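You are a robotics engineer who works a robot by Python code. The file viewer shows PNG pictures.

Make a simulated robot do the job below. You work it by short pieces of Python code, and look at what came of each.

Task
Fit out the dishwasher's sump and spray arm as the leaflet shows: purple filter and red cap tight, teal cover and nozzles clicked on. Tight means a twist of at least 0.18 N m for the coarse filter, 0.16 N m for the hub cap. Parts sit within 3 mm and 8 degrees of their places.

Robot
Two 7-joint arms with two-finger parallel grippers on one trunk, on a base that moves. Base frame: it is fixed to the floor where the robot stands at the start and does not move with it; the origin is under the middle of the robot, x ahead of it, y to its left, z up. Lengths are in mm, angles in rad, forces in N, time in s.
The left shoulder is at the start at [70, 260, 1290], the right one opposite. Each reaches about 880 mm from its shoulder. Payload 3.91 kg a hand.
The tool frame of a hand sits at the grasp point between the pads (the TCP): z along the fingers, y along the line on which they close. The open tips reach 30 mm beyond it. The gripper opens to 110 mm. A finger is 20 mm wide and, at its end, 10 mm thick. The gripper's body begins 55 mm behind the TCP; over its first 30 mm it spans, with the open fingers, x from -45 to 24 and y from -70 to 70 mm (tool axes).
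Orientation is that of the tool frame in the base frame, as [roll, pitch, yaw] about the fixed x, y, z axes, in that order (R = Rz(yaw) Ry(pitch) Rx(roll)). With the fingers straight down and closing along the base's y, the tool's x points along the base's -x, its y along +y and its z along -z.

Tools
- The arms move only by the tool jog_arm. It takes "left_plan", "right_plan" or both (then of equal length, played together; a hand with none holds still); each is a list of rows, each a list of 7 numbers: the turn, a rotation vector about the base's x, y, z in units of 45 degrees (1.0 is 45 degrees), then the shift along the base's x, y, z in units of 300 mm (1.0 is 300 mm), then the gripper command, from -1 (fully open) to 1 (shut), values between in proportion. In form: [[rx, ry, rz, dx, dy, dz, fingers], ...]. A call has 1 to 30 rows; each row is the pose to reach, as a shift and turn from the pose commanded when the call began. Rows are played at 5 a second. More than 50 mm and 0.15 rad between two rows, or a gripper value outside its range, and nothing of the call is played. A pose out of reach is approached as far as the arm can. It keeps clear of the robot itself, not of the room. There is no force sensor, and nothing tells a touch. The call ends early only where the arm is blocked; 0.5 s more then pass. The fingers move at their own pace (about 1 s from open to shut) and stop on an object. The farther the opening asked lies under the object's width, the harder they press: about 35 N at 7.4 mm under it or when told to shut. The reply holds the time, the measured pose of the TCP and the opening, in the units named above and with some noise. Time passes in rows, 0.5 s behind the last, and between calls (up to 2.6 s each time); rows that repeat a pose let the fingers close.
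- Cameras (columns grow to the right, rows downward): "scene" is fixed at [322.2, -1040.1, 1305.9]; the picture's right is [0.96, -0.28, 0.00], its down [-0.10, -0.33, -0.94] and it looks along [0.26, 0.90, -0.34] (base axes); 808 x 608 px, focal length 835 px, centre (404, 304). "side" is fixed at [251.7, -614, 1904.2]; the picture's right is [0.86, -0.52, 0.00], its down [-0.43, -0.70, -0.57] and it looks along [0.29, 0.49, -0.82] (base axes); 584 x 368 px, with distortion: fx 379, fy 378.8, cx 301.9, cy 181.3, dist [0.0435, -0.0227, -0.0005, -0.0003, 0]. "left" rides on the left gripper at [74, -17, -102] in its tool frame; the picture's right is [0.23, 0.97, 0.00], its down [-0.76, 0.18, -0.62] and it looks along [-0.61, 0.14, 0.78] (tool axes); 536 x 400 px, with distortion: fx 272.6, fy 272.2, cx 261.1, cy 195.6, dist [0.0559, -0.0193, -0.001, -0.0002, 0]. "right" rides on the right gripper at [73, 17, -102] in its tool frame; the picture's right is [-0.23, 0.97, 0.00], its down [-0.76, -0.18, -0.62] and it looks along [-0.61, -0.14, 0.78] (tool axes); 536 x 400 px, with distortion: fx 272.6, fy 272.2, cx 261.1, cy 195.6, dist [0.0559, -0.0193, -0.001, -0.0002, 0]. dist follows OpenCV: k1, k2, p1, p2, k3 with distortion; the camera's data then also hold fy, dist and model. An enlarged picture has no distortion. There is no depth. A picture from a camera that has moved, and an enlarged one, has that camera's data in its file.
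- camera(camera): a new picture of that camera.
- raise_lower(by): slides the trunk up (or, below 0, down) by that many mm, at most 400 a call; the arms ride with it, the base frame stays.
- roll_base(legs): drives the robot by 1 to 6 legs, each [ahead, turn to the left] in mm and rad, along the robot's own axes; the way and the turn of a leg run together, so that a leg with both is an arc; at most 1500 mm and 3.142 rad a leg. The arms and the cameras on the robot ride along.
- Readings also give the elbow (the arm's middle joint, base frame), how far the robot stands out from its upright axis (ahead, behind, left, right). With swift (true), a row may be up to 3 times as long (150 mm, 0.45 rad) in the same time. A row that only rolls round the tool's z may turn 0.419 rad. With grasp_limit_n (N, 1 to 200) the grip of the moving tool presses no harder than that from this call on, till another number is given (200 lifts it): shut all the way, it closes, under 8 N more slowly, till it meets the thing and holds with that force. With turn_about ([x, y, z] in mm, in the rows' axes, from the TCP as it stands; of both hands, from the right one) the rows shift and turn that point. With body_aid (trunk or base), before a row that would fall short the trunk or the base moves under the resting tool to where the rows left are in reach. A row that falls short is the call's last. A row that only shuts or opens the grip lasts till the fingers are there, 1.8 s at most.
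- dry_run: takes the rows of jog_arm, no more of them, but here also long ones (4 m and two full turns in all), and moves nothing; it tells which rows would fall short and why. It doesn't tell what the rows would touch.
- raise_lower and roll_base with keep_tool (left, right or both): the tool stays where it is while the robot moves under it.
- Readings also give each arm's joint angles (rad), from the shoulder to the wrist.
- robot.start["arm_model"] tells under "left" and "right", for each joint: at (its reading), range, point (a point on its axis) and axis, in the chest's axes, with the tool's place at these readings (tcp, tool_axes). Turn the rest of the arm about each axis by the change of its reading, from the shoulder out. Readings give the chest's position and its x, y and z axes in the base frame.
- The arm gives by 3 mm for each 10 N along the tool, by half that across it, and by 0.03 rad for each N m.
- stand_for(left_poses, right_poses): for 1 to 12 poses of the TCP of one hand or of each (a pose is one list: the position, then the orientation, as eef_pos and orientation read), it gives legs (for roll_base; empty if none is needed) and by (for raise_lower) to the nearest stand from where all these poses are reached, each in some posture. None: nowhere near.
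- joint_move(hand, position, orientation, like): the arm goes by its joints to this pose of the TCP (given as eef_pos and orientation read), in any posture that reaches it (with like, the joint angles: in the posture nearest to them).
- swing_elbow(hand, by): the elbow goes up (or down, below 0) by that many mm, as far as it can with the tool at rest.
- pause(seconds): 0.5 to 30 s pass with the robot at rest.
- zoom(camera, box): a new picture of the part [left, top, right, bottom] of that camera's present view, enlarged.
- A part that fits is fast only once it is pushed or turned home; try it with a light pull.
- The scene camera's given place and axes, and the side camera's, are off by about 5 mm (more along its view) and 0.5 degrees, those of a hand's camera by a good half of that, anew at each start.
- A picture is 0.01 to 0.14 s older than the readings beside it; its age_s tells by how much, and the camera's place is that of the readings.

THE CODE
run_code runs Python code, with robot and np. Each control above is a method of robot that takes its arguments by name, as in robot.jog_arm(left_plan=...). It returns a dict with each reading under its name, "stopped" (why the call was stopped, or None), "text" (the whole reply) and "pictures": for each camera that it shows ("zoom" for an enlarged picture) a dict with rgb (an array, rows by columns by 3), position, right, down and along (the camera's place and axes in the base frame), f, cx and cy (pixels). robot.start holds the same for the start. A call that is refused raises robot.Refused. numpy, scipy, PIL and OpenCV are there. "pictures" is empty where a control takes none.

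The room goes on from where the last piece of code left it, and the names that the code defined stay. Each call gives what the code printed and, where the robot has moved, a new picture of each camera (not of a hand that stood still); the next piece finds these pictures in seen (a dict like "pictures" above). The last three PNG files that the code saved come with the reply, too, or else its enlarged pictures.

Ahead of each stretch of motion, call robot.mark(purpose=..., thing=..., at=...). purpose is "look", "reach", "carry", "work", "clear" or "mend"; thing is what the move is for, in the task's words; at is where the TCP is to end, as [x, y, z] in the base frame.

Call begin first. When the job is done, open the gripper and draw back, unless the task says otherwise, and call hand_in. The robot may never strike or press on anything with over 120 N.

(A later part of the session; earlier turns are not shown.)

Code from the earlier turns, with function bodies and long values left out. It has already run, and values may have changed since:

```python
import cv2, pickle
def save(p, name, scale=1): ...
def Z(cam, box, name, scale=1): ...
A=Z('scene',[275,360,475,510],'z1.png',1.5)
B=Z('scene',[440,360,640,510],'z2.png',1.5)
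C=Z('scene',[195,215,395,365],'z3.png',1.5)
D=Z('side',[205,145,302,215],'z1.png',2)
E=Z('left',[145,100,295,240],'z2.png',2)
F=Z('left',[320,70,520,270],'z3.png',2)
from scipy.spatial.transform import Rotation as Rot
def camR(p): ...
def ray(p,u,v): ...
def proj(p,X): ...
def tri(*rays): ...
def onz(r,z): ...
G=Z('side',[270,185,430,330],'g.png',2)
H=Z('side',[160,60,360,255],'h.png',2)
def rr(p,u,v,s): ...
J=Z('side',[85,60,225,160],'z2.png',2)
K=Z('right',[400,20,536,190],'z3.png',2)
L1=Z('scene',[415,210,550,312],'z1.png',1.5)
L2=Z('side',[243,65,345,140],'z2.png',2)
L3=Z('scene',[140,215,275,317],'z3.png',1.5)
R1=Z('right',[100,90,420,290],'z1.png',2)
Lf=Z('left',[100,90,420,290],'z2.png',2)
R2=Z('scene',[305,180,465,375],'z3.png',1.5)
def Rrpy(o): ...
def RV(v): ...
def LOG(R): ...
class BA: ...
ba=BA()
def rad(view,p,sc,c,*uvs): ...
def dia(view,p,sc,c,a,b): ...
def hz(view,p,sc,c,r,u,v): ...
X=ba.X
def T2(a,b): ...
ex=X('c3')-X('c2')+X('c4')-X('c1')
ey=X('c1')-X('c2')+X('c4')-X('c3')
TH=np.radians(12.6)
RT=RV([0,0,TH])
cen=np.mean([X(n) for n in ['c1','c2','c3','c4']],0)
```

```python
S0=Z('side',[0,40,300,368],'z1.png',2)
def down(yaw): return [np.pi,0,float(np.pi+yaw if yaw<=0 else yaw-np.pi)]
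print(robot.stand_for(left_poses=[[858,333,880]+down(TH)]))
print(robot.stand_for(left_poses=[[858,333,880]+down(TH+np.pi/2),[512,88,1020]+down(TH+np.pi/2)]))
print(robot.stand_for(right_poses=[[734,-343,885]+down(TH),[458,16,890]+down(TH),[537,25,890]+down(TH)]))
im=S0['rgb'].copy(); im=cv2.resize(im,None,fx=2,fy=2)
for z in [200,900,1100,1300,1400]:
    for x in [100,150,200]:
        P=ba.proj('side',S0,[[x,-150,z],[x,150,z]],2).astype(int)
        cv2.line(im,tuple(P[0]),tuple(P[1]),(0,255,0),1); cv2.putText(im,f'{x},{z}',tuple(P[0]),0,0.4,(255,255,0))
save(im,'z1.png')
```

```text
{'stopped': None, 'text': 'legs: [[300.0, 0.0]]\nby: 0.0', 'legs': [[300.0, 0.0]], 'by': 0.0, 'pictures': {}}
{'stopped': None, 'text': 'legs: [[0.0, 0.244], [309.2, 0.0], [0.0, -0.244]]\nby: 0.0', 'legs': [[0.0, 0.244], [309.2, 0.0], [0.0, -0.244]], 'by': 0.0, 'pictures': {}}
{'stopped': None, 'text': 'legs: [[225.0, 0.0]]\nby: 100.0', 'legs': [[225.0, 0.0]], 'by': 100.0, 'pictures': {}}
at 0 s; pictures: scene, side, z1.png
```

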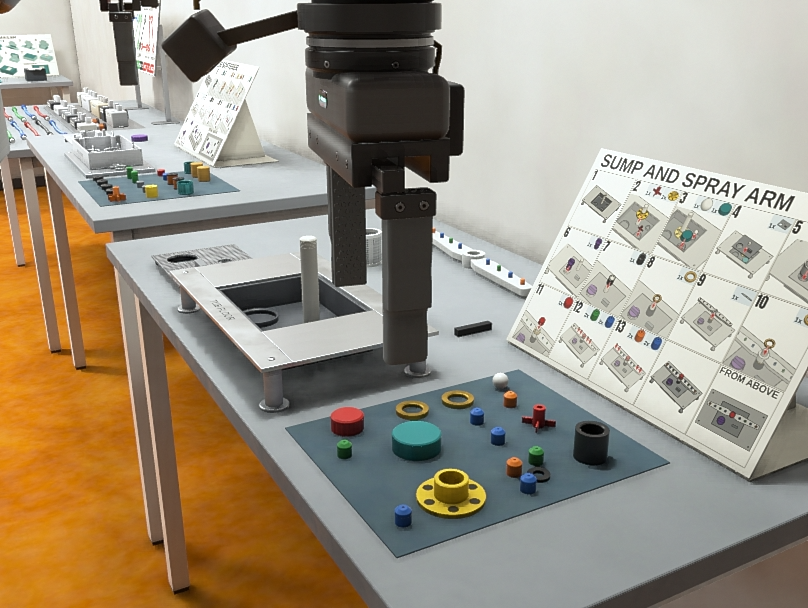

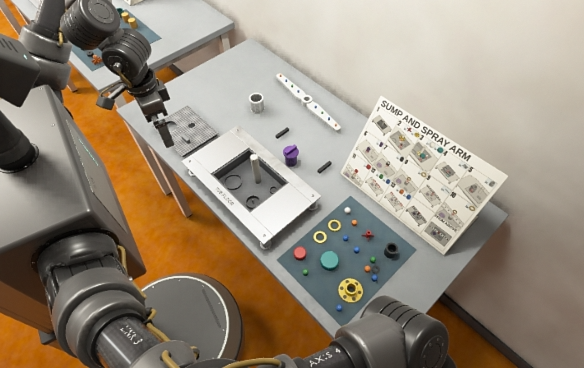

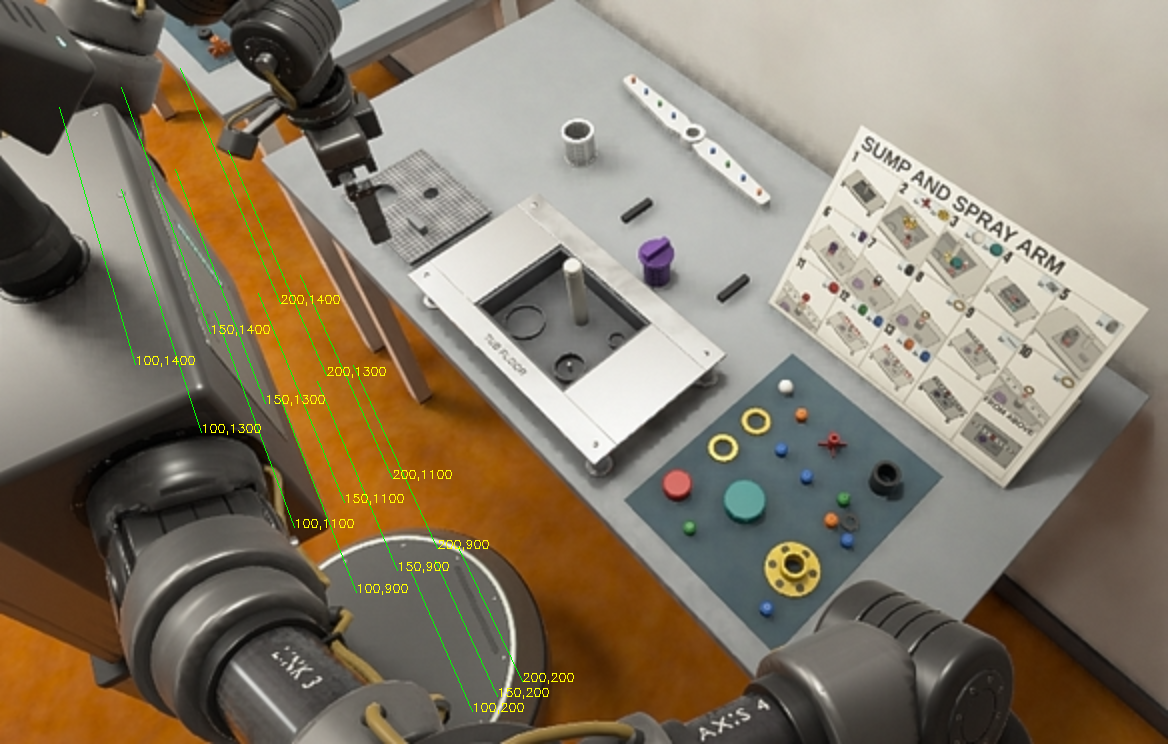

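```python
AM=robot.start['arm_model']
def fk(h,q,full=False):
    m=AM[h]; R=np.eye(3); t=np.zeros(3); axs=[];pts=[]
    for i in range(7):
        a=np.array(m['axis'][i]); a=a/np.linalg.norm(a); p=np.array(m['point'][i])
        axs.append(R@a); pts.append(R@p+t)
        Ri=RV(a*(q[i]-m['at'][i])); t=R@(p-Ri@p)+t; R=R@Ri
    P=R@np.array(m['tcp'])+t; Rt=R@np.array(m['tool_axes']).T
    return (P,Rt,np.array(axs),np.array(pts)) if full else (P,Rt)
def ik(h,P,R,q0,it=80,k=0.05):
    rg=np.array(AM[h]['range']); q=np.array(q0,float); mid=rg.mean(1); half=(rg[:,1]-rg[:,0])/2
    for i in range(it):
        p,r,ax,pt=fk(h,q,True); e=np.r_[(P-p)/300,LOG(R@r.T)]
        Jm=np.r_[np.cross(ax,p-pt).T/300,ax.T]; Ji=Jm.T@np.linalg.inv(Jm@Jm.T+1e-4*np.eye(6))
        g=-((q-mid)/half)**5*k*(i<it-10)
        dq=Ji@e+(np.eye(7)-Ji@Jm)@g; dq*=min(1,0.3/np.abs(dq).max()); q=np.clip(q+dq,rg[:,0],rg[:,1])
    p,r=fk(h,q); return q,np.linalg.norm(P-p)+100*np.linalg.norm(LOG(R@r.T)),np.min(np.minimum(q-rg[:,0],rg[:,1]-q))
def DN(yaw,tilt=0):  # fingers down; yaw of the hand (0: camera on the -x side); tilt>0 leans the wrist toward the camera side
    return RV([0,0,yaw])@RV([0,-tilt,0])@np.diag([-1.,1,-1])
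def tochest(P,R,bx,by,bh,cz):
    Rb=RV([0,0,bh]); return Rb.T@(np.array(P,float)-[bx,by,cz]),Rb.T@R
for h in ['left','right']:
    p,r,ax,pt=fk(h,AM[h]['at'],True); print(np.linalg.norm(pt[3]-pt[1]),np.linalg.norm(pt[5]-pt[3]),np.linalg.norm(pt[5]-pt[1]),np.linalg.norm(pt[4]-pt[5]))
    q=np.array(AM[h]['at']); q[3]=0.035; p,r,ax,pt=fk(h,q,True); print('max',np.linalg.norm(pt[5]-pt[1]))
def scan(h,P,stand,yaws,tilt=0):
    out=[]; qs={}
    q=np.array(AM[h]['at'])
    for y in yaws:
        Pc,Rc=tochest(P,DN(TH+np.radians(y),tilt),*stand); q2,e,mg=ik(h,Pc,Rc,q,it=50,k=0.15)
        out.append(f'{y}:'+(f'{mg:.2f}' if e<1 else 'X')); qs[y]=q2
    return ' '.join(out),qs[yaws[len(yaws)//2]]
for u0,v0,cz in [(150,0,1292),(150,-60,1292),(190,-40,1350)]:
    b=RT@[u0,v0,0]; st=(b[0],b[1],TH,cz); print('stand',u0,v0,cz)
    for h,n,P in [('right','imp',[710,-265,880]),('right','sp',[734,-343,890]),('right','b4',[508,-402,875]),('right','red',[498,-210,875]),('right','pump',[458,16,895]),('right','pipe',[512,88,1010]),('left','mesh',[374,378,890]),('left','fine',[674,404,910]),('left','purple',[653,107,930]),('left','ring',[438,124,950])]:
        print(' ',h,n,*scan(h,P,st,[-135,-90,-45,0,45,90,135]))
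```

```text
379.7021200888928 279.15209116178943 297.1733669089476 77.55707575714803
max 651.9078528369397
379.71048181476374 274.9716712681508 514.2809057314884 77.540698990917
max 647.2300379840494
stand 150 0 1292
  right imp -135:X -90:X -45:X 0:X 45:X 90:X 135:X [-1.15  2.55  0.26  1.74 -0.43  0.1   2.6 ]
  right sp -135:X -90:X -45:X 0:X 45:X 90:X 135:X [-1.15  2.42  0.22  1.59 -0.44  0.23  2.4 ]
  right b4 -135:X -90:X -45:0.14 0:0.36 45:0.35 90:0.20 135:0.20 [-0.05  1.5  -0.53  2.15 -1.11 -0.37  2.08]
  right red -135:X -90:X -45:X 0:X 45:X 90:X 135:X [-1.15  2.57  0.25  2.42 -0.42 -0.61  2.94]
  right pump -135:X -90:X -45:X 0:X 45:X 90:X 135:X [-1.15  2.57  0.65  2.51 -0.92 -0.65  3.  ]
  right pipe -135:X -90:X -45:X 0:X 45:X 90:X 135:X [-1.15  2.57  1.2   2.35 -1.17 -0.09  3.  ]
  left mesh -135:X -90:X -45:X 0:X 45:0.08 90:0.09 135:0.09 [ 1.35  0.79 -1.98  2.43 -1.3  -0.52 -3.  ]
  left fine -135:X -90:X -45:X 0:X 45:0.10 90:0.33 135:0.28 [ 1.86  0.15 -2.57  1.43 -0.4   0.45 -3.  ]
  left purple -135:X -90:X -45:X 0:0.00 45:0.22 90:0.24 135:0.24 [ 1.77 -0.27 -2.34  1.38 -0.78  0.33 -3.  ]
  left ring -135:X -90:X -45:X 0:0.28 45:0.28 90:0.28 135:0.28 [ 1.68 -0.12 -2.01  2.22 -1.14 -0.18 -2.44]
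stand 150 -60 1292
  right imp -135:X -90:X -45:X 0:X 45:X 90:X 135:X [-1.15  2.57  0.37  1.81 -0.49  0.03  2.72]
  right sp -135:X -90:X -45:X 0:X 45:X 90:X 135:X [-1.15  2.5   0.27  1.7  -0.46  0.14  2.54]
  right b4 -135:X -90:X -45:X 0:X 45:X 90:X 135:X [-1.15  2.1   0.06  2.29 -0.44 -0.47  2.36]
  right red -135:X -90:X -45:X 0:X 45:X 90:X 135:X [-1.15  2.57  0.42  2.47 -0.6  -0.69  3.  ]
  right pump -135:X -90:X -45:X 0:X 45:X 90:X 135:X [-1.15  2.57  0.72  2.51 -1.02 -0.61  3.  ]
  right pipe -135:X -90:X -45:X 0:X 45:X 90:X 135:X [-1.15  2.57  1.26  2.32 -1.22 -0.07  3.  ]
  left mesh -135:X -90:X -45:X 0:X 45:0.13 90:0.13 135:0.13 [ 1.26  1.05 -1.83  2.39 -1.31 -0.49 -3.  ]
  left fine -135:X -90:X -45:X 0:X 45:0.00 90:0.34 135:0.28 [ 1.88  0.25 -2.57  1.43 -0.38  0.5  -3.  ]
  left purple -135:X -90:X -45:X 0:X 45:0.38 90:0.31 135:0.29 [ 1.81 -0.14 -2.39  1.54 -0.72  0.26 -3.  ]
  left ring -135:X -90:X -45:X 0:0.16 45:0.16 90:0.16 135:0.16 [ 1.67  0.02 -2.05  2.36 -1.16 -0.25 -2.46]
stand 190 -40 1350
  right imp -135:X -90:X -45:X 0:X 45:X 90:X 135:X [-1.15  2.57  0.23  1.85 -0.32 -0.1   2.7 ]
  right sp -135:X -90:X -45:X 0:X 45:X 90:X 135:X [-1.15  2.5   0.14  1.73 -0.27  0.03  2.53]
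  right b4 -135:X -90:X -45:0.18 0:0.35 45:0.35 90:X 135:X [-0.13  1.37 -0.63  2.16 -1.   -0.57  2.04]
  right red -135:X -90:X -45:X 0:X 45:X 90:X 135:X [-1.15  2.57  0.27  2.48 -0.36 -0.91  3.  ]
  right pump -135:X -90:X -45:X 0:X 45:X 90:X 135:X [-1.15  2.57  0.49  2.51  1.11 -1.98  1.96]
  right pipe -135:X -90:X -45:X 0:X 45:X 90:X 135:X [-1.15  2.57  1.01  2.47 -1.11 -0.34  3.  ]
  left mesh -135:X -90:X -45:X 0:X 45:0.18 90:0.18 135:0.18 [ 1.03  0.98 -1.84  2.34 -1.21 -0.71 -3.  ]
  left fine -135:X -90:X -45:X 0:X 45:0.05 90:0.37 135:0.32 [ 1.77  0.25 -2.57  1.5  -0.38  0.31 -3.  ]
  left purple -135:X -90:X -45:X 0:0.00 45:0.34 90:0.30 135:0.29 [ 1.64 -0.16 -2.32  1.53 -0.82  0.1  -3.  ]
  left ring -135:X -90:X -45:X 0:0.22 45:0.22 90:0.22 135:0.22 [ 1.48 -0.1  -2.12  2.29 -1.21 -0.41 -2.37]
at 0 s; pictures: none, as the robot has not moved
```

```python
def bfk(h,Q):
    m=AM[h]; N=len(Q); R=np.tile(np.eye(3),(N,1,1)); t=np.zeros((N,3)); axs=[];pts=[]
    for i in range(7):
        a=np.array(m['axis'][i]); a=a/np.linalg.norm(a); p=np.array(m['point'][i])
        axs.append(R@a); pts.append(R@p+t)
        Kx=np.array([[0,-a[2],a[1]],[a[2],0,-a[0]],[-a[1],a[0],0]]); d=(Q[:,i]-m['at'][i])[:,None,None]
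        Ri=np.eye(3)+np.sin(d)*Kx+(1-np.cos(d))*(Kx@Kx)
        t=np.einsum('nij,nj->ni',R,p-Ri@p)+t; R=R@Ri
    return R@np.array(m['tcp'])+t, R@np.array(m['tool_axes']).T, np.stack(axs,1), np.stack(pts,1)
rng=np.random.default_rng(0)
def bik(h,P,R,N=120,Q=None,it=40):
    rg=np.array(AM[h]['range'])
    if Q is None: Q=rng.uniform(rg[:,0],rg[:,1],(N,7))
    for i in range(it):
        p,r,ax,pt=bfk(h,Q); e=np.c_[(P-p)/300,Rot.from_matrix(R@r.transpose(0,2,1)).as_rotvec()]
        Jm=np.concatenate([np.cross(ax,p[:,None]-pt)/300,ax],2).transpose(0,2,1)
        for rep in range(2):
            dq=np.einsum('nji,nj->ni',Jm,np.linalg.solve(Jm@Jm.transpose(0,2,1)+1e-3*np.eye(6),e[...,None])[...,0])
            blk=((Q<=rg[:,0]+1e-6)&(dq<0))|((Q>=rg[:,1]-1e-6)&(dq>0)); Jm=Jm*(~blk)[:,None,:]
        dq*=np.minimum(1,0.5/(np.abs(dq).max(1)+1e-9))[:,None]; Q=np.clip(Q+dq,rg[:,0],rg[:,1])
    p,r,ax,pt=bfk(h,Q); e=np.linalg.norm(P-p,axis=1)+100*np.linalg.norm(Rot.from_matrix(R@r.transpose(0,2,1)).as_rotvec(),axis=1)
    ok=e<1; Q=Q[ok]; mg=np.minimum(Q-rg[:,0],rg[:,1]-Q)
    return Q,mg,pt[ok,3]
def best(h,P,R,stand,N=150):
    Q,mg,el=bik(h,*tochest(P,R,*stand),N=N)
    if not len(Q): return None
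    m=mg[:,:6].min(1); i=np.argmax(m); return round(m[i],2),Q[i],el[i].round()
import time
t0=time.time()
for u0,v0,cz in [(150,-30,1292),(150,-30,1420),(220,-30,1420)]:
    b=RT@[u0,v0,0]; st=(b[0],b[1],TH,cz); print('stand',u0,v0,cz)
    for h,n,P in [('right','imp',[710,-265,880]),('right','sp',[734,-343,890]),('right','b4',[508,-402,875]),('right','red',[498,-210,875]),('right','pump',[458,16,895]),('right','pipe',[512,88,1010]),('left','mesh',[374,378,890]),('left','fine',[674,404,910]),('left','purple',[653,107,930]),('left','ring',[438,124,950])]:
        print(' ',h,n,best(h,P,DN(TH),st))
print(time.time()-t0)
```

```text
stand 150 -30 1292
  right imp (np.float64(0.41), array([ 1.53,  0.85, -2.06,  1.7 , -1.06, -0.09,  2.41]), array([ 340., -525.,  -28.]))
  right sp (np.float64(0.38), array([ 1.53,  0.97, -2.02,  1.56, -1.08, -0.02,  2.16]), array([ 306., -556.,  -25.]))
  right b4 (np.float64(0.29), array([ 0.66,  1.47, -1.28,  2.22, -1.11, -0.42,  2.21]), array([ 118., -634.,  -49.]))
  right red (np.float64(0.04), array([ 1.61, -0.36,  2.53,  2.4 ,  0.8 , -0.61,  2.95]), array([ 431., -142.,  -12.]))
  right pump (np.float64(0.2), array([ 1.71, -0.2 , -2.34,  2.2 , -0.81, -0.31, -2.5 ]), array([ 436., -163.,   28.]))
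  right pipe (np.float64(0.31), array([ 1.86, -0.1 , -1.96,  2.04, -1.08,  0.08, -2.62]), array([ 432., -195.,   93.]))
  left mesh (np.float64(0.11), array([ 1.63,  0.78, -2.44,  2.41, -0.91, -0.54,  2.99]), array([354., 512.,  -8.]))
  left fine (np.float64(0.38), array([ 1.63,  0.43, -2.19,  1.33, -1.  ,  0.19,  2.51]), array([425., 394.,   1.]))
  left purple (np.float64(0.19), array([ 1.79, -0.21, -2.37,  1.47, -0.74,  0.29, -3.  ]), array([432., 162.,  57.]))
  left ring (np.float64(0.14), array([ 1.56, -0.01, -1.9 ,  2.29, -1.33, -0.22, -2.44]), array([448., 229., -15.]))
stand 150 -30 1420
  right imp (np.float64(0.54), array([ 1.15,  0.75, -1.88,  1.37, -0.93, -0.18,  2.18]), array([ 337., -496., -131.]))
  right sp (np.float64(0.58), array([ 1.18,  0.84, -1.92,  1.24, -0.89, -0.05,  2.  ]), array([ 320., -522., -115.]))
  right b4 (np.float64(0.64), array([ 0.39,  1.27, -1.28,  1.87, -0.79, -0.5 ,  1.91]), array([ 132., -612., -129.]))
  right red (np.float64(0.5), array([ 1.  ,  0.77, -2.  ,  2.01, -0.93, -0.7 ,  2.67]), array([ 309., -502., -170.]))
  right pump (np.float64(0.38), array([ 1.19,  0.01, -2.17,  1.84, -1.09, -0.52, -2.89]), array([ 415., -237., -158.]))
  right pipe (np.float64(0.29), array([ 1.47, -0.09, -2.01,  1.83, -1.18, -0.2 , -2.81]), array([ 441., -198.,  -51.]))
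  left mesh (np.float64(0.48), array([ 0.99,  0.88, -1.92,  2.03, -0.96, -0.66,  2.58]), array([ 285.,  534., -154.]))
  left fine (np.float64(0.51), array([ 1.3 ,  0.34, -2.06,  0.96, -0.95,  0.1 ,  2.29]), array([ 419.,  362., -112.]))
  left purple (np.float64(0.28), array([ 1.26, -0.13, -1.92,  1.03, -1.15, -0.11,  2.76]), array([ 421.,  184., -126.]))
  left ring (np.float64(0.28), array([ 1.42, -0.09, -2.28,  2.01, -0.97, -0.41, -2.69]), array([438., 204., -77.]))
stand 220 -30 1420
  right imp (np.float64(0.59), array([ 1.15,  0.86, -1.98,  1.64, -0.85, -0.31,  2.29]), array([ 310., -529., -121.]))
  right sp (np.float64(0.62), array([ 1.16,  0.99, -1.95,  1.52, -0.84, -0.19,  2.08]), array([ 277., -560., -105.]))
  right b4 (np.float64(0.55), array([-0.49,  1.15, -0.29,  1.97, -0.91, -0.64,  1.69]), array([  19., -601., -161.]))
  right red (np.float64(0.38), array([ 0.68,  0.85, -1.71,  2.14, -1.08, -0.91,  2.66]), array([ 238., -525., -216.]))
  right pump (np.float64(0.23), array([ 1.08, -0.05, -2.17,  1.97, -1.23, -0.67, -2.66]), array([ 394., -216., -195.]))
  right pipe (np.float64(0.2), array([ 1.5 , -0.2 , -2.09,  2.02, -1.14, -0.28, -2.54]), array([ 433., -159.,  -44.]))
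  left mesh (np.float64(0.34), array([ 0.94,  0.92, -2.04,  2.17, -0.85, -0.83,  2.6 ]), array([ 265.,  544., -162.]))
  left fine (np.float64(0.46), array([ 1.34,  0.49, -2.11,  1.37, -0.9 , -0.08,  2.48]), array([404., 413., -97.]))
  left purple (np.float64(0.22), array([ 1.2 , -0.05, -1.84,  1.34, -1.24, -0.3 ,  2.97]), array([ 418.,  211., -146.]))
  left ring (np.float64(0.21), array([ 1.34, -0.19, -2.3 ,  2.14, -1.09, -0.55, -2.43]), array([ 422.,  164., -106.]))
2.708268880844116
at 0 s; pictures: none, as the robot has not moved
```

```python
TH=np.radians(12.47); RT=RV([0,0,TH])
def Y(d): return TH+np.radians(d)
pipe=X('pipe')
def pg(v): return pipe+RT@[0,v,0]+[0,0,8]
jobs=[('right','imp',[710,-265,885],60,0),('right','pump',[458,16,899],60,0),('right','pumpHi',[458,16,1000],60,0),('right','yel',[564,-377,885],180,-30),('right','yelpipe',[500,85,895],180,-30),('right','yelpipeHi',[500,85,1045],180,-30),
('right','yelpipe225',[500,85,895],225,-30),('right','yelpipeHi225',[500,85,1045],225,-30),
('right','ball',[706,-161,876],95,10),('right','seat',[537,25,893],95,10),('right','sp',[734,-343,890],90,0),('right','b4',[508,-402,875],90,0),('right','red',[498,-210,875],90,0),('right','pipeHi',[512,88,1050],90,0),
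('right','pegL',pg(176),90,0),('right','pegLhi',pg(176)+[0,0,50],90,0),('right','pegR',pg(-176),90,0),
('left','mesh',[374,378,890],90,0),('left','meshHi',[467,25,1035],90,0),('left','fine',[674,404,910],90,0),('left','purple',[653,107,935],180,0),('left','ring',[438,124,950],90,0),('left','ringHi',[438,124,1020],90,0),('left','hub',[858,333,875],90,0),('left','hubpipe',[512,88,1030],90,0)]
stands=[(120,0,1400),(170,-20,1292),(170,-20,1400),(170,30,1400),(220,-20,1400),(280,-20,1400),(280,-20,1292)]
print(stands)
for h,n,P,y,tl in jobs:
    row=[]
    for u0,v0,cz in stands:
        b=RT@[u0,v0,0]; r=best(h,P,DN(Y(y),np.radians(tl)),(b[0],b[1],TH,cz),N=120)
        row.append('    X      ' if r is None else f'{r[0]:.2f}({r[1][6]:+.1f}) ')
    print(f'{h[0]} {n:13s}',*row)
print(DN(0,0.3))
```

```text
[(120, 0, 1400), (170, -20, 1292), (170, -20, 1400), (170, 30, 1400), (220, -20, 1400), (280, -20, 1400), (280, -20, 1292)]
r imp           0.55(+1.1)  0.41(+1.4)  0.54(+1.2)  0.51(+1.1)  0.42(+1.2)  0.57(+1.3)  0.23(+1.8) 
r pump          0.33(+2.3)  0.24(+2.8)  0.36(+2.5)  0.24(+2.4)  0.18(+2.7)  0.18(+3.0)  0.00(-2.9) 
r pumpHi        0.35(+2.6)  0.08(+2.9)  0.26(+2.8)  0.17(+2.7)      X       0.02(-2.9)      X      
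r yel           0.64(-2.0)  0.23(-1.6)  0.54(-2.2)  0.62(-1.7)  0.48(-2.3)  0.46(-2.0)  0.13(-2.1) 
r yelpipe       0.44(-1.5)  0.04(-1.7)  0.35(-1.5)  0.38(-1.5)  0.26(-1.2)  0.16(-1.2)      X      
r yelpipeHi     0.07(+1.0)      X           X           X           X           X           X      
r yelpipe225    0.64(-2.2)  0.27(-0.2)  0.56(-1.7)  0.48(-2.4)  0.47(-1.1)  0.42(+2.5)  0.10(-2.2) 
r yelpipeHi225  0.26(-0.4)  0.02(+0.1)  0.17(-0.0)  0.09(+2.8)  0.09(-2.9)  0.00(-2.4)      X      
r ball          0.60(+0.6)  0.53(+0.9)  0.56(+0.7)  0.53(+0.5)  0.57(+0.7)  0.54(+0.7)  0.39(+1.0) 
r seat          0.54(+1.2)  0.41(+1.7)  0.50(+1.4)  0.52(+1.3)  0.49(+1.5)  0.43(+1.7)  0.13(+2.1) 
r sp            0.55(+0.4)  0.43(+0.6)  0.54(+0.5)  0.56(+0.4)  0.52(+0.5)  0.61(+0.5)  0.42(+1.2) 
r b4            0.69(+0.4)  0.28(+0.6)  0.57(+0.3)  0.67(+0.2)  0.51(+0.2)  0.43(+0.1)  0.14(+0.3) 
r red           0.52(+1.0)  0.07(+1.3)  0.40(+1.2)  0.43(+0.9)  0.31(+1.2)  0.23(+1.2)      X      
r pipeHi        0.35(+1.9)  0.30(+2.2)  0.30(+2.1)  0.34(+2.1)  0.24(+2.3)  0.12(+2.5)  0.09(+2.6) 
r pegL          0.01(-1.1)      X       0.00(-0.9)  0.05(+1.8)      X           X           X      
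r pegLhi            X           X           X       0.04(+1.9)      X           X           X      
r pegR          0.32(+1.6)  0.09(+1.9)  0.28(+1.8)  0.26(+1.6)  0.14(+2.0)  0.00(+2.2)      X      
l mesh          0.47(-2.0)  0.05(-1.9)  0.36(-2.0)  0.35(-1.8)  0.27(-2.0)  0.19(+1.1)      X      
l meshHi        0.11(-1.1)  0.12(-0.8)  0.12(-0.9)  0.02(-1.0)  0.03(-0.7)      X           X      
l fine          0.48(+2.5)  0.41(-2.2)  0.49(-2.3)  0.42(-2.3)  0.50(-2.2)  0.36(-2.0)  0.36(-1.9) 
l purple        0.17(-0.6)  0.28(+0.0)  0.27(-0.2)  0.16(-0.4)  0.30(-0.0)  0.29(+0.2)  0.27(+0.4) 
l ring          0.34(-1.2)  0.19(-0.8)  0.31(-1.0)  0.19(-1.0)  0.22(-0.8)  0.09(-0.5)      X      
l ringHi        0.31(-1.0)  0.11(-0.7)  0.17(-0.8)  0.16(-0.9)  0.16(-0.6)  0.01(-0.3)      X      
l hub               X           X           X           X           X       0.41(+2.7)  0.37(-2.2) 
l hubpipe       0.28(-1.3)  0.29(-1.0)  0.27(-1.1)  0.19(-1.1)  0.21(-0.9)  0.11(-0.7)  0.13(-0.5) 
[[-0.96  0.    0.3 ]
 [ 0.    1.    0.  ]
 [-0.3   0.   -0.96]]
at 0 s; pictures: none, as the robot has not moved
```

```python
jobs=[('right','imp',[710,-265,880],75,0),('right','pump',[458,16,899],75,0),('right','pumpHi',[458,16,980],75,0),('right','yel',[564,-377,885],225,-30),
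('right','yelpipe225',[500,85,895],225,-30),('right','yelpipeHi225',[500,85,1040],225,-30),
('right','ball',[706,-161,876],95,10),('right','seat',[537,25,893],95,10),('right','sp',[734,-343,890],90,0),('right','pipeHi',[512,88,1050],90,0),
('left','mesh',[374,378,890],90,0),('left','meshHi',[467,25,1035],90,0),('left','meshLo',[467,25,930],90,0),('left','fine',[674,404,910],90,0),('left','purple',[653,107,935],270,0),('left','ring',[438,124,950],90,0),('left','ringHi',[438,124,1020],90,0)]
stands=[(80,0,1340),(100,0,1340),(100,-10,1380),(100,-10,1420),(130,-15,1340),(130,-15,1380),(130,-15,1420)]
print(stands)
for h,n,P,y,tl in jobs:
    row=[]
    for u0,v0,cz in stands:
        b=RT@[u0,v0,0]; r=best(h,P,DN(Y(y),np.radians(tl)),(b[0],b[1],TH,cz),N=300)
        row.append('    X      ' if r is None else f'{r[0]:.2f}({r[1][6]:+.1f}) ')
    print(f'{h[0]} {n:13s}',*row)
r=robot.dry_run(right_plan=[[0,0,1.5,0.4,1,-0.6,0]]); print(r['text'])
```

```text
[(80, 0, 1340), (100, 0, 1340), (100, -10, 1380), (100, -10, 1420), (130, -15, 1340), (130, -15, 1380), (130, -15, 1420)]
r imp           0.48(+0.8)  0.49(+0.9)  0.54(+0.9)  0.58(+0.8)  0.45(+1.0)  0.50(+0.9)  0.57(+0.9) 
r pump          0.40(+2.1)  0.39(+2.1)  0.38(+2.1)  0.40(+1.9)  0.37(+2.3)  0.31(+2.1)  0.39(+2.0) 
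r pumpHi        0.39(+2.2)  0.33(+2.3)  0.38(+2.2)  0.40(+2.2)  0.27(+2.4)  0.35(+2.4)  0.39(+2.3) 
r yel           0.76(-2.3)  0.72(-2.3)  0.79(-2.3)  0.92(-2.4)  0.63(-2.4)  0.74(-2.4)  0.85(-2.5) 
r yelpipe225    0.57(-1.2)  0.52(-1.1)  0.64(-1.5)  0.75(-2.0)  0.48(-1.0)  0.58(-1.6)  0.69(-2.0) 
r yelpipeHi225  0.28(-0.5)  0.22(-0.4)  0.31(-0.5)  0.39(-0.7)  0.17(-0.2)  0.23(-0.3)  0.32(-0.5) 
r ball          0.53(+0.6)  0.55(+0.6)  0.59(+0.6)  0.61(+0.5)  0.54(+0.7)  0.59(+0.7)  0.60(+0.5) 
r seat          0.53(+1.3)  0.52(+1.4)  0.55(+1.3)  0.57(+1.1)  0.52(+1.4)  0.53(+1.3)  0.57(+1.2) 
r sp            0.47(+0.4)  0.44(+1.9)  0.49(+0.3)  0.56(+0.3)  0.44(+0.5)  0.55(+0.4)  0.52(+0.3) 
r pipeHi        0.38(+1.8)  0.40(+1.9)  0.37(+1.9)  0.34(+1.8)  0.35(+2.0)  0.34(+2.0)  0.34(+1.9) 
l mesh          0.41(-1.9)  0.36(-1.8)  0.44(-2.0)  0.53(-2.1)  0.28(-1.8)  0.40(-2.0)  0.51(-2.1) 
l meshHi        0.17(-1.2)  0.16(-1.1)  0.15(-1.1)  0.17(-1.2)  0.16(-1.0)  0.16(-1.0)  0.16(-1.1) 
l meshLo        0.16(-1.3)  0.15(-1.3)  0.17(-1.4)  0.19(-1.5)  0.15(-1.1)  0.17(-1.3)  0.19(-1.4) 
l fine          0.44(+2.5)  0.42(-2.4)  0.47(+2.4)  0.52(+2.4)  0.45(-2.3)  0.41(-2.3)  0.50(+2.5) 
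l purple        0.10(+1.0)  0.17(+1.1)  0.16(+0.9)  0.15(+0.0)  0.26(+1.3)  0.24(+1.2)  0.22(+1.0) 
l ring          0.36(-1.2)  0.34(-1.1)  0.37(-1.2)  0.34(-1.3)  0.34(-1.0)  0.35(-1.1)  0.36(-1.2) 
l ringHi        0.37(-1.1)  0.35(-1.0)  0.34(-1.1)  0.36(-1.2)  0.28(-0.9)  0.32(-1.0)  0.35(-1.1) 
right hand would fall short: row 1 (row 1: joint 1, 2 at its end (1 is at the shoulder); short by 15.0 mm and 0.052 rad; another posture of the arm reaches the last pose; with body_aid the robot looks for a place from which the rows are in reach)
at 0 s; pictures: scene, side
```

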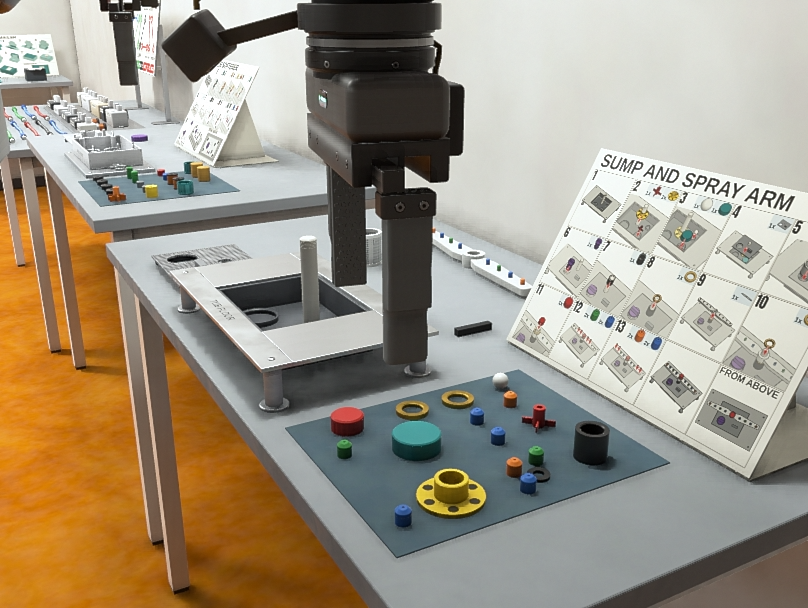

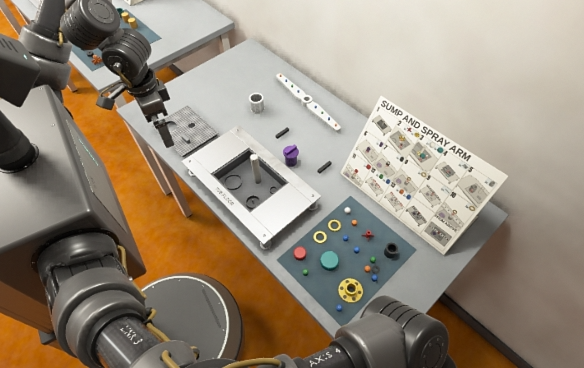

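```python
a=onz(ba.ray('scene',B,496,345,1.5),848.5); b=onz(ba.ray('scene',B,703,370,1.5),848.5); print('vane',np.degrees(np.arctan2(*(b-a)[[1,0]])-TH),np.linalg.norm(b-a))
for p,uv in [(A,(925,773)),(A,(935,861)),(B,(200,769)),(B,(211,857))]:
    d=onz(ba.ray('scene',p,*uv,1.5),845.5)-X('yel'); print('hole',np.degrees(np.arctan2(d[1],d[0])-TH),np.linalg.norm(d[:2]))
cmd={h:[np.array(robot.start[h+'_eef_pos'],float),Rrpy(robot.start[h+'_orientation']),110.] for h in ['left','right']}
last=robot.start
def rpy(R): return [float(a) for a in Rot.from_matrix(R).as_euler('xyz')]
def meas(h,r=None): r=r or last; return np.array(r[h+'_eef_pos'],float),Rrpy(r[h+'_orientation'])
def rep(h):
    P,R=meas(h); print(h,'pos',P,'err',P-cmd[h][0],'rot err mrad',(LOG(R@cmd[h][1].T)*1000).round(1),'w',last[h+'_gripper_width'],'q',np.array(last[h+'_joint angles']),'chest z',last['chest position'][2],'t',last['time'],last['stopped'] or '')
def plan(h,wps,v=45,w=0.14,vend=None,blend=25,acc=22,start=None):
    """wps: list of (pos, R or None, opening or None[, max mm per row]); rounded corners, eased speed"""
    P0,R0,g0=start or cmd[h]; Ps=[P0];Rs=[R0];gs=[g0];vs=[]
    for wp in wps:
        Ps.append(np.array(wp[0],float)); Rs.append(Rs[-1] if len(wp)<2 or wp[1] is None else wp[1]); gs.append(gs[-1] if len(wp)<3 or wp[2] is None else wp[2]); vs.append(wp[3] if len(wp)>3 else v)
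    n=len(wps); ang=[np.linalg.norm(LOG(Rs[i+1]@Rs[i].T)) for i in range(n)]; L=[np.linalg.norm(Ps[i+1]-Ps[i]) for i in range(n)]
    Le=[max(L[i],ang[i]/w*v,1e-3) for i in range(n)]; S=np.r_[0,np.cumsum(Le)]
    s=np.linspace(0,S[-1],2000); P=np.stack([np.interp(s,S,np.array(Ps)[:,k]) for k in range(3)],1)
    for i in range(1,n):
        b=min(blend,Le[i-1]/2,Le[i]/2); m=abs(s-S[i])<b; t=((s[m]-S[i]+b)/(2*b))[:,None]
        A0=Ps[i]+(Ps[i-1]-Ps[i])*b/Le[i-1]; A2=Ps[i]+(Ps[i+1]-Ps[i])*b/Le[i]; P[m]=(1-t)**2*A0+2*t*(1-t)*Ps[i]+t*t*A2
    seg=np.clip(np.searchsorted(S,s,side='right')-1,0,n-1); vm=np.array(vs,float)[seg]; ds=s[1]-s[0]
    vm[0]=min(vm[0],6); vm[-1]=min(vm[-1],vend or 4)
    for i in range(1,len(s)): vm[i]=min(vm[i],np.sqrt(vm[i-1]**2+2*acc*ds))
    for i in range(len(s)-2,-1,-1): vm[i]=min(vm[i],np.sqrt(vm[i+1]**2+2*acc*0.7*ds))
    T=np.r_[0,np.cumsum(ds/((vm[1:]+vm[:-1])/2))]; N=max(1,int(np.ceil(T[-1]))); out=[]
    for k in range(1,N+1):
        sk=np.interp(T[-1]*k/N,T,s); i=min(np.searchsorted(S,sk,side='right')-1,n-1); f=(sk-S[i])/Le[i]
        out.append([np.array([np.interp(sk,s,P[:,j]) for j in range(3)]),RV(LOG(Rs[i+1]@Rs[i].T)*f)@Rs[i],gs[i]+(gs[i+1]-gs[i])*f])
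    out[-1]=[Ps[-1],Rs[-1],gs[-1]]
    return out
def rows(h,poses):
    P0,R0,_=cmd[h]; return [[float(x) for x in np.r_[LOG(R@R0.T)/(np.pi/4),(P-P0)/300,np.clip(1-g/55,-1,1)]] for P,R,g in poses]
def dry(h,poses):
    idx=np.unique(np.linspace(0,len(poses)-1,min(30,len(poses))).round().astype(int))
    r=robot.dry_run(**{h+'_plan':rows(h,[poses[i] for i in idx])}); print('dry',len(poses),r['text']); return 'short' not in r['text'] or 'no row' in r['text'].lower()
hist=[]
def play(h,poses,other=None,**kw):
    global last
    o='left' if h=='right' else 'right'
    if other is not None:
        N=max(len(poses),len(other)); poses=poses+[poses[-1]]*(N-len(poses)); other=other+[other[-1]]*(N-len(other))
    nch=int(np.ceil(len(poses)/30)); sz=int(np.ceil(len(poses)/nch))
    for i in range(0,len(poses),sz):
        ch=poses[i:i+sz]; a={h+'_plan':rows(h,ch)}
        if other is not None: a[o+'_plan']=rows(o,other[i:i+sz])
        last=robot.jog_arm(**a,**kw); cmd[h]=list(ch[-1])
        if other is not None: cmd[o]=list(other[i:i+sz][-1])
        hist.append((h,cmd[h],{k:v for k,v in last.items() if k!='pictures'}))
        if last['stopped']: print(last['text']); break
    rep(h)
    if other is not None: rep(o)
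    return last['stopped'] is None
def go(h,wps,kw={},**k): return play(h,plan(h,wps,**k),**kw)
def grip(h,w,n=1,**kw): return play(h,[[cmd[h][0],cmd[h][1],w]]*n,**kw)
def mark(p,t,at): robot.mark(purpose=p,thing=t,at=[float(round(a,1)) for a in at])
for p in plan('right',[([426,-625,1100],),([600,-400,1100],DN(1)),([600,-400,1000],None,30,15)]): print(p[0],p[2])
```

```text
vane -43.733405713044355 39.0619971254826
hole 120.69013222370926 26.125456053444942
hole -179.40114356715787 24.788224224622596
hole 3.4314124071985384 26.9210192203486
hole -55.085605028938254 25.146173909417477
[ 426.39 -625.16 1154.41] 110.0
[ 426.31 -624.84 1119.74] 110.0
[ 438.56 -608.75 1100.04] 110.0
[ 461.64 -578.91 1100.  ] 110.0
[ 484.74 -549.04 1100.  ] 110.0
[ 507.84 -519.17 1100.  ] 110.0
[ 530.94 -489.3  1100.  ] 110.0
[ 554.05 -459.42 1100.  ] 110.0
[ 576.6  -430.25 1100.  ] 110.0
[ 592.3  -409.96 1098.47] 110.0
[ 597.76 -402.89 1091.17] 106.22677557144439
[ 599.8  -400.26 1080.74] 94.88820426614866
[ 600.   -400.   1066.94] 83.54963296085297
[ 600.   -400.   1052.76] 72.21106165555724
[ 600.   -400.   1038.59] 60.87249035026153
[ 600.   -400.   1024.42] 49.5339190449658
[ 600.   -400.   1010.24] 38.195347739670154
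[ 600. -400. 1000.] 30
at 0 s; pictures: none, as the robot has not moved
```

```python
imp=X('imp')
mark('reach','impeller',[imp[0],imp[1],885])
r=robot.roll_base(legs=[[125,float(TH)]]); print(r['text'])
r=robot.raise_lower(by=100); print(r['text']); last=r
for h in ['left','right']: cmd[h]=[*meas(h),110.]
bx,by,bh=last['robot x, y, heading']; stand=(bx,by,bh,last['chest position'][2])
Ph=np.array([imp[0],imp[1],985.]); Rh=DN(Y(46.3))
Q,mg,el=bik('right',*tochest(Ph,Rh,*stand),N=200)
for i in np.argsort(-mg[:,:6].min(1))[:60:6]: print(Q[i],mg[i,:6].min().round(2),el[i].round())
```

```text
time: 1.9
left_eef_pos: [386.8, 189.2, 1234.8]
left_orientation: [-3.141, 0.002, -2.925]
left_gripper_width: 110.2
left_joint angles: [2.37, 0.354, -1.571, 2.475, -1.075, 0.656, -2.417]
left_elbow: [362.3, 437.1, 1552.9]
right_eef_pos: [673.5, -507.0, 1170.0]
right_orientation: [3.141, -0.001, -2.925]
right_gripper_width: 110.0
right_joint angles: [-0.415, 2.21, 0.065, 1.545, -1.148, 0.586, 1.833]
right_elbow: [426.3, -494.6, 1483.7]
trunk travel left (down, up): [-800.0, 140.0]
robot x, y, heading: [123.0, 16.0, 0.212]
stands out: [472.0, 284.0, 430.0, 695.0]
chest position: [123.0, 13.9, 1292.5]
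chest axes: [[0.9769, 0.2138, 0.001], [-0.2138, 0.9769, 0.0003], [-0.0009, -0.0005, 1.0]]
time: 3.8
left_eef_pos: [388.3, 188.5, 1335.1]
left_orientation: [3.14, 0.002, -2.925]
left_gripper_width: 110.2
left_joint angles: [2.372, 0.354, -1.573, 2.471, -1.075, 0.658, -2.421]
left_elbow: [363.4, 438.8, 1655.8]
right_eef_pos: [674.5, -508.3, 1270.5]
right_orientation: [3.141, -0.002, -2.925]
right_gripper_width: 110.0
right_joint angles: [-0.415, 2.208, 0.066, 1.543, -1.154, 0.588, 1.829]
right_elbow: [432.8, -495.6, 1587.1]
trunk travel left (down, up): [-900.0, 40.0]
robot x, y, heading: [122.9, 16.0, 0.212]
stands out: [474.0, 284.0, 430.0, 696.0]
chest position: [124.9, 13.2, 1392.0]
chest axes: [[0.9769, 0.2138, -0.0006], [-0.2138, 0.9769, 0.0006], [0.0008, -0.0004, 1.0]]
[ 1.56  0.81 -2.11  1.57 -1.03 -0.01  1.52] 0.44 [ 351. -515.  -20.]
[ 1.41  0.85 -1.81  1.54 -1.2  -0.1   1.44] 0.26 [ 338. -524.  -53.]
[ 1.55 -0.21  2.07  1.57  1.06 -0.02  2.55] 0.19 [ 445. -206.  -26.]
[ 1.47 -0.25  1.93  1.54  1.19 -0.09  2.6 ] 0.15 [ 441. -196.  -51.]
[ 1.41 -0.26  1.82  1.52  1.27 -0.14  2.64] 0.14 [ 437. -190.  -68.]
[ 1.23  0.86 -1.49  1.5  -1.37 -0.21  1.37] 0.09 [ 326. -526.  -90.]
[ 1.19  0.85 -1.43  1.49 -1.41 -0.23  1.36] 0.06 [ 324. -525.  -98.]
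[ 1.76 -0.03  2.53  1.63  0.62  0.14  2.33] 0.04 [ 447. -265.   43.]
[ 1.16  0.85 -1.36  1.48 -1.44 -0.26  1.35] 0.03 [ 322. -524. -105.]
[ 1.76  0.67 -2.54  1.62 -0.71  0.11  1.67] 0.02 [ 375. -483.   31.]
at 4 s; pictures: scene, right, left, side
```

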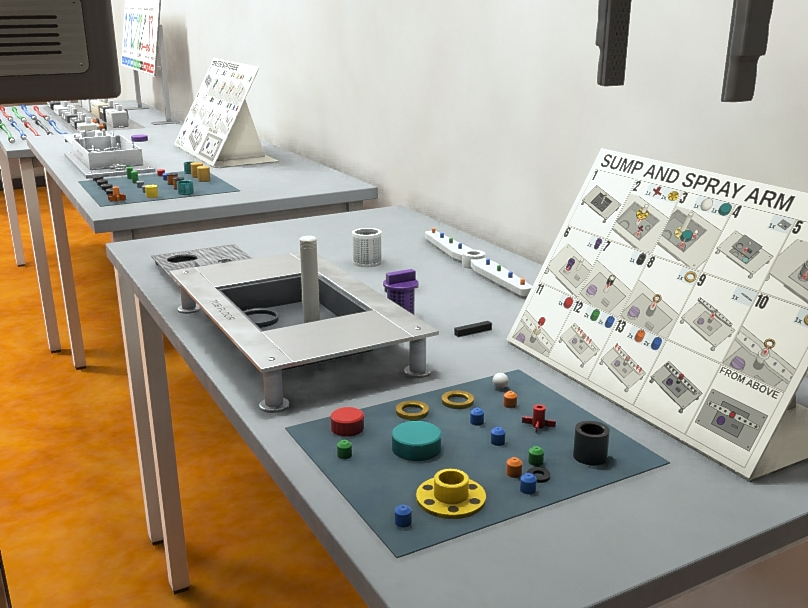

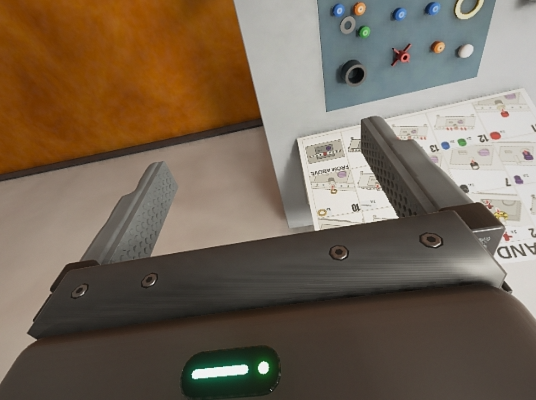

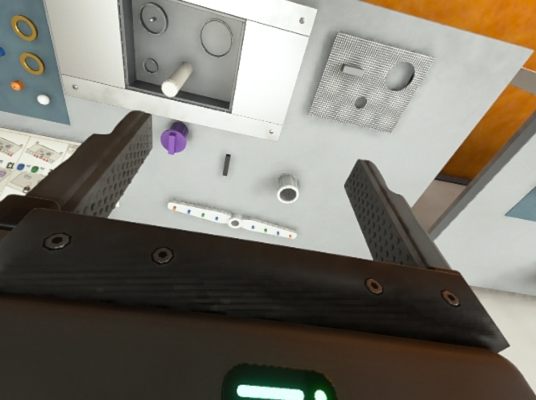

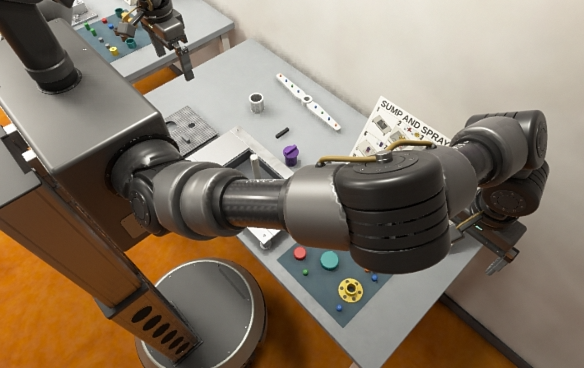

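```python
ba.addpose('L1','left',last); ba.addpose('R1','right',last)
for h in ['left','right']:
    p=seen[h]; P,R=meas(h); print(h,R.T@(p['position']-P),ba.cams[h][1],LOG((R.T@camR(p)).T@ba.cams[h][0])*1000)
q0=np.array(last['right_joint angles']); q1=np.array([1.35,0.8,-2.0,1.55,-1.0,-0.1,1.45])
Q,mg,el=bik('right',*tochest(Ph,Rh,*stand),Q=q1[None]); q1=Q[0]; print(q1)
for f in np.linspace(0,1,9):
    p,R=fk('right',q0+(q1-q0)*f); Rb=RV([0,0,bh]); print(RT.T@(Rb@p+[bx,by,stand[3]]),(RT.T@Rb@R)[:,2])
print('leaflet',[RT.T@T2(('scene',robot.start['pictures']['scene'],*a,1),('side',S0,*b,2))[0] for a,b in [((602,148),(861,126)),((506,340),(769,299)),((751,479),(1005,487))]])
dry('right',plan('right',[(Ph+[0,0,60],Rh),(Ph,)]))
Ra=Z('right',[320,0,490,120],'z1.png',2)
La=Z('left',[110,0,330,150],'z2.png',2)
Lb=Z('left',[155,150,315,250],'z3.png',2)
```

```text
left [  73.72  -17.05 -101.77] [  72.94  -16.77 -100.85] [-0.73  1.35  1.98]
right [  74.16   18.08 -102.54] [  75.24   17.73 -100.96] [ 2.09 -1.75  2.53]
[ 1.49  0.83 -1.97  1.56 -1.11 -0.05  1.48]
[ 544.97 -638.65 1269.33] [-0.  0. -1.]
[ 481.39 -692.25 1226.29] [ 0.04  0.04 -1.  ]
[ 439.09 -701.59 1154.82] [ 0.06  0.13 -0.99]
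[ 428.34 -672.   1075.57] [ 0.05  0.22 -0.97]
[ 446.77 -615.11 1008.09] [ 0.02  0.3  -0.95]
[ 484.43 -546.33  964.18] [-0.02  0.34 -0.94]
[ 531.15 -481.63  946.73] [-0.06  0.3  -0.95]
[ 581.71 -434.27  953.84] [-0.07  0.19 -0.98]
[ 636.15 -412.23  985.  ] [-0. -0. -1.]
leaflet [array([ 898.67, -189.31, 1103.72]), array([ 754.83, -183.84,  839.98]), array([ 755.14, -610.2 ,  842.49])]
dry 11 right hand would fall short: row 9, 10, 11 (row 9: joint 1, 2 at its end (1 is at the shoulder); short by 16.0 mm and 0.017 rad; another posture of the arm reaches the last pose; with body_aid the robot looks for a place from which the rows are in reach)
at 4 s; pictures: scene, side, z1.png, z2.png, z3.png
```

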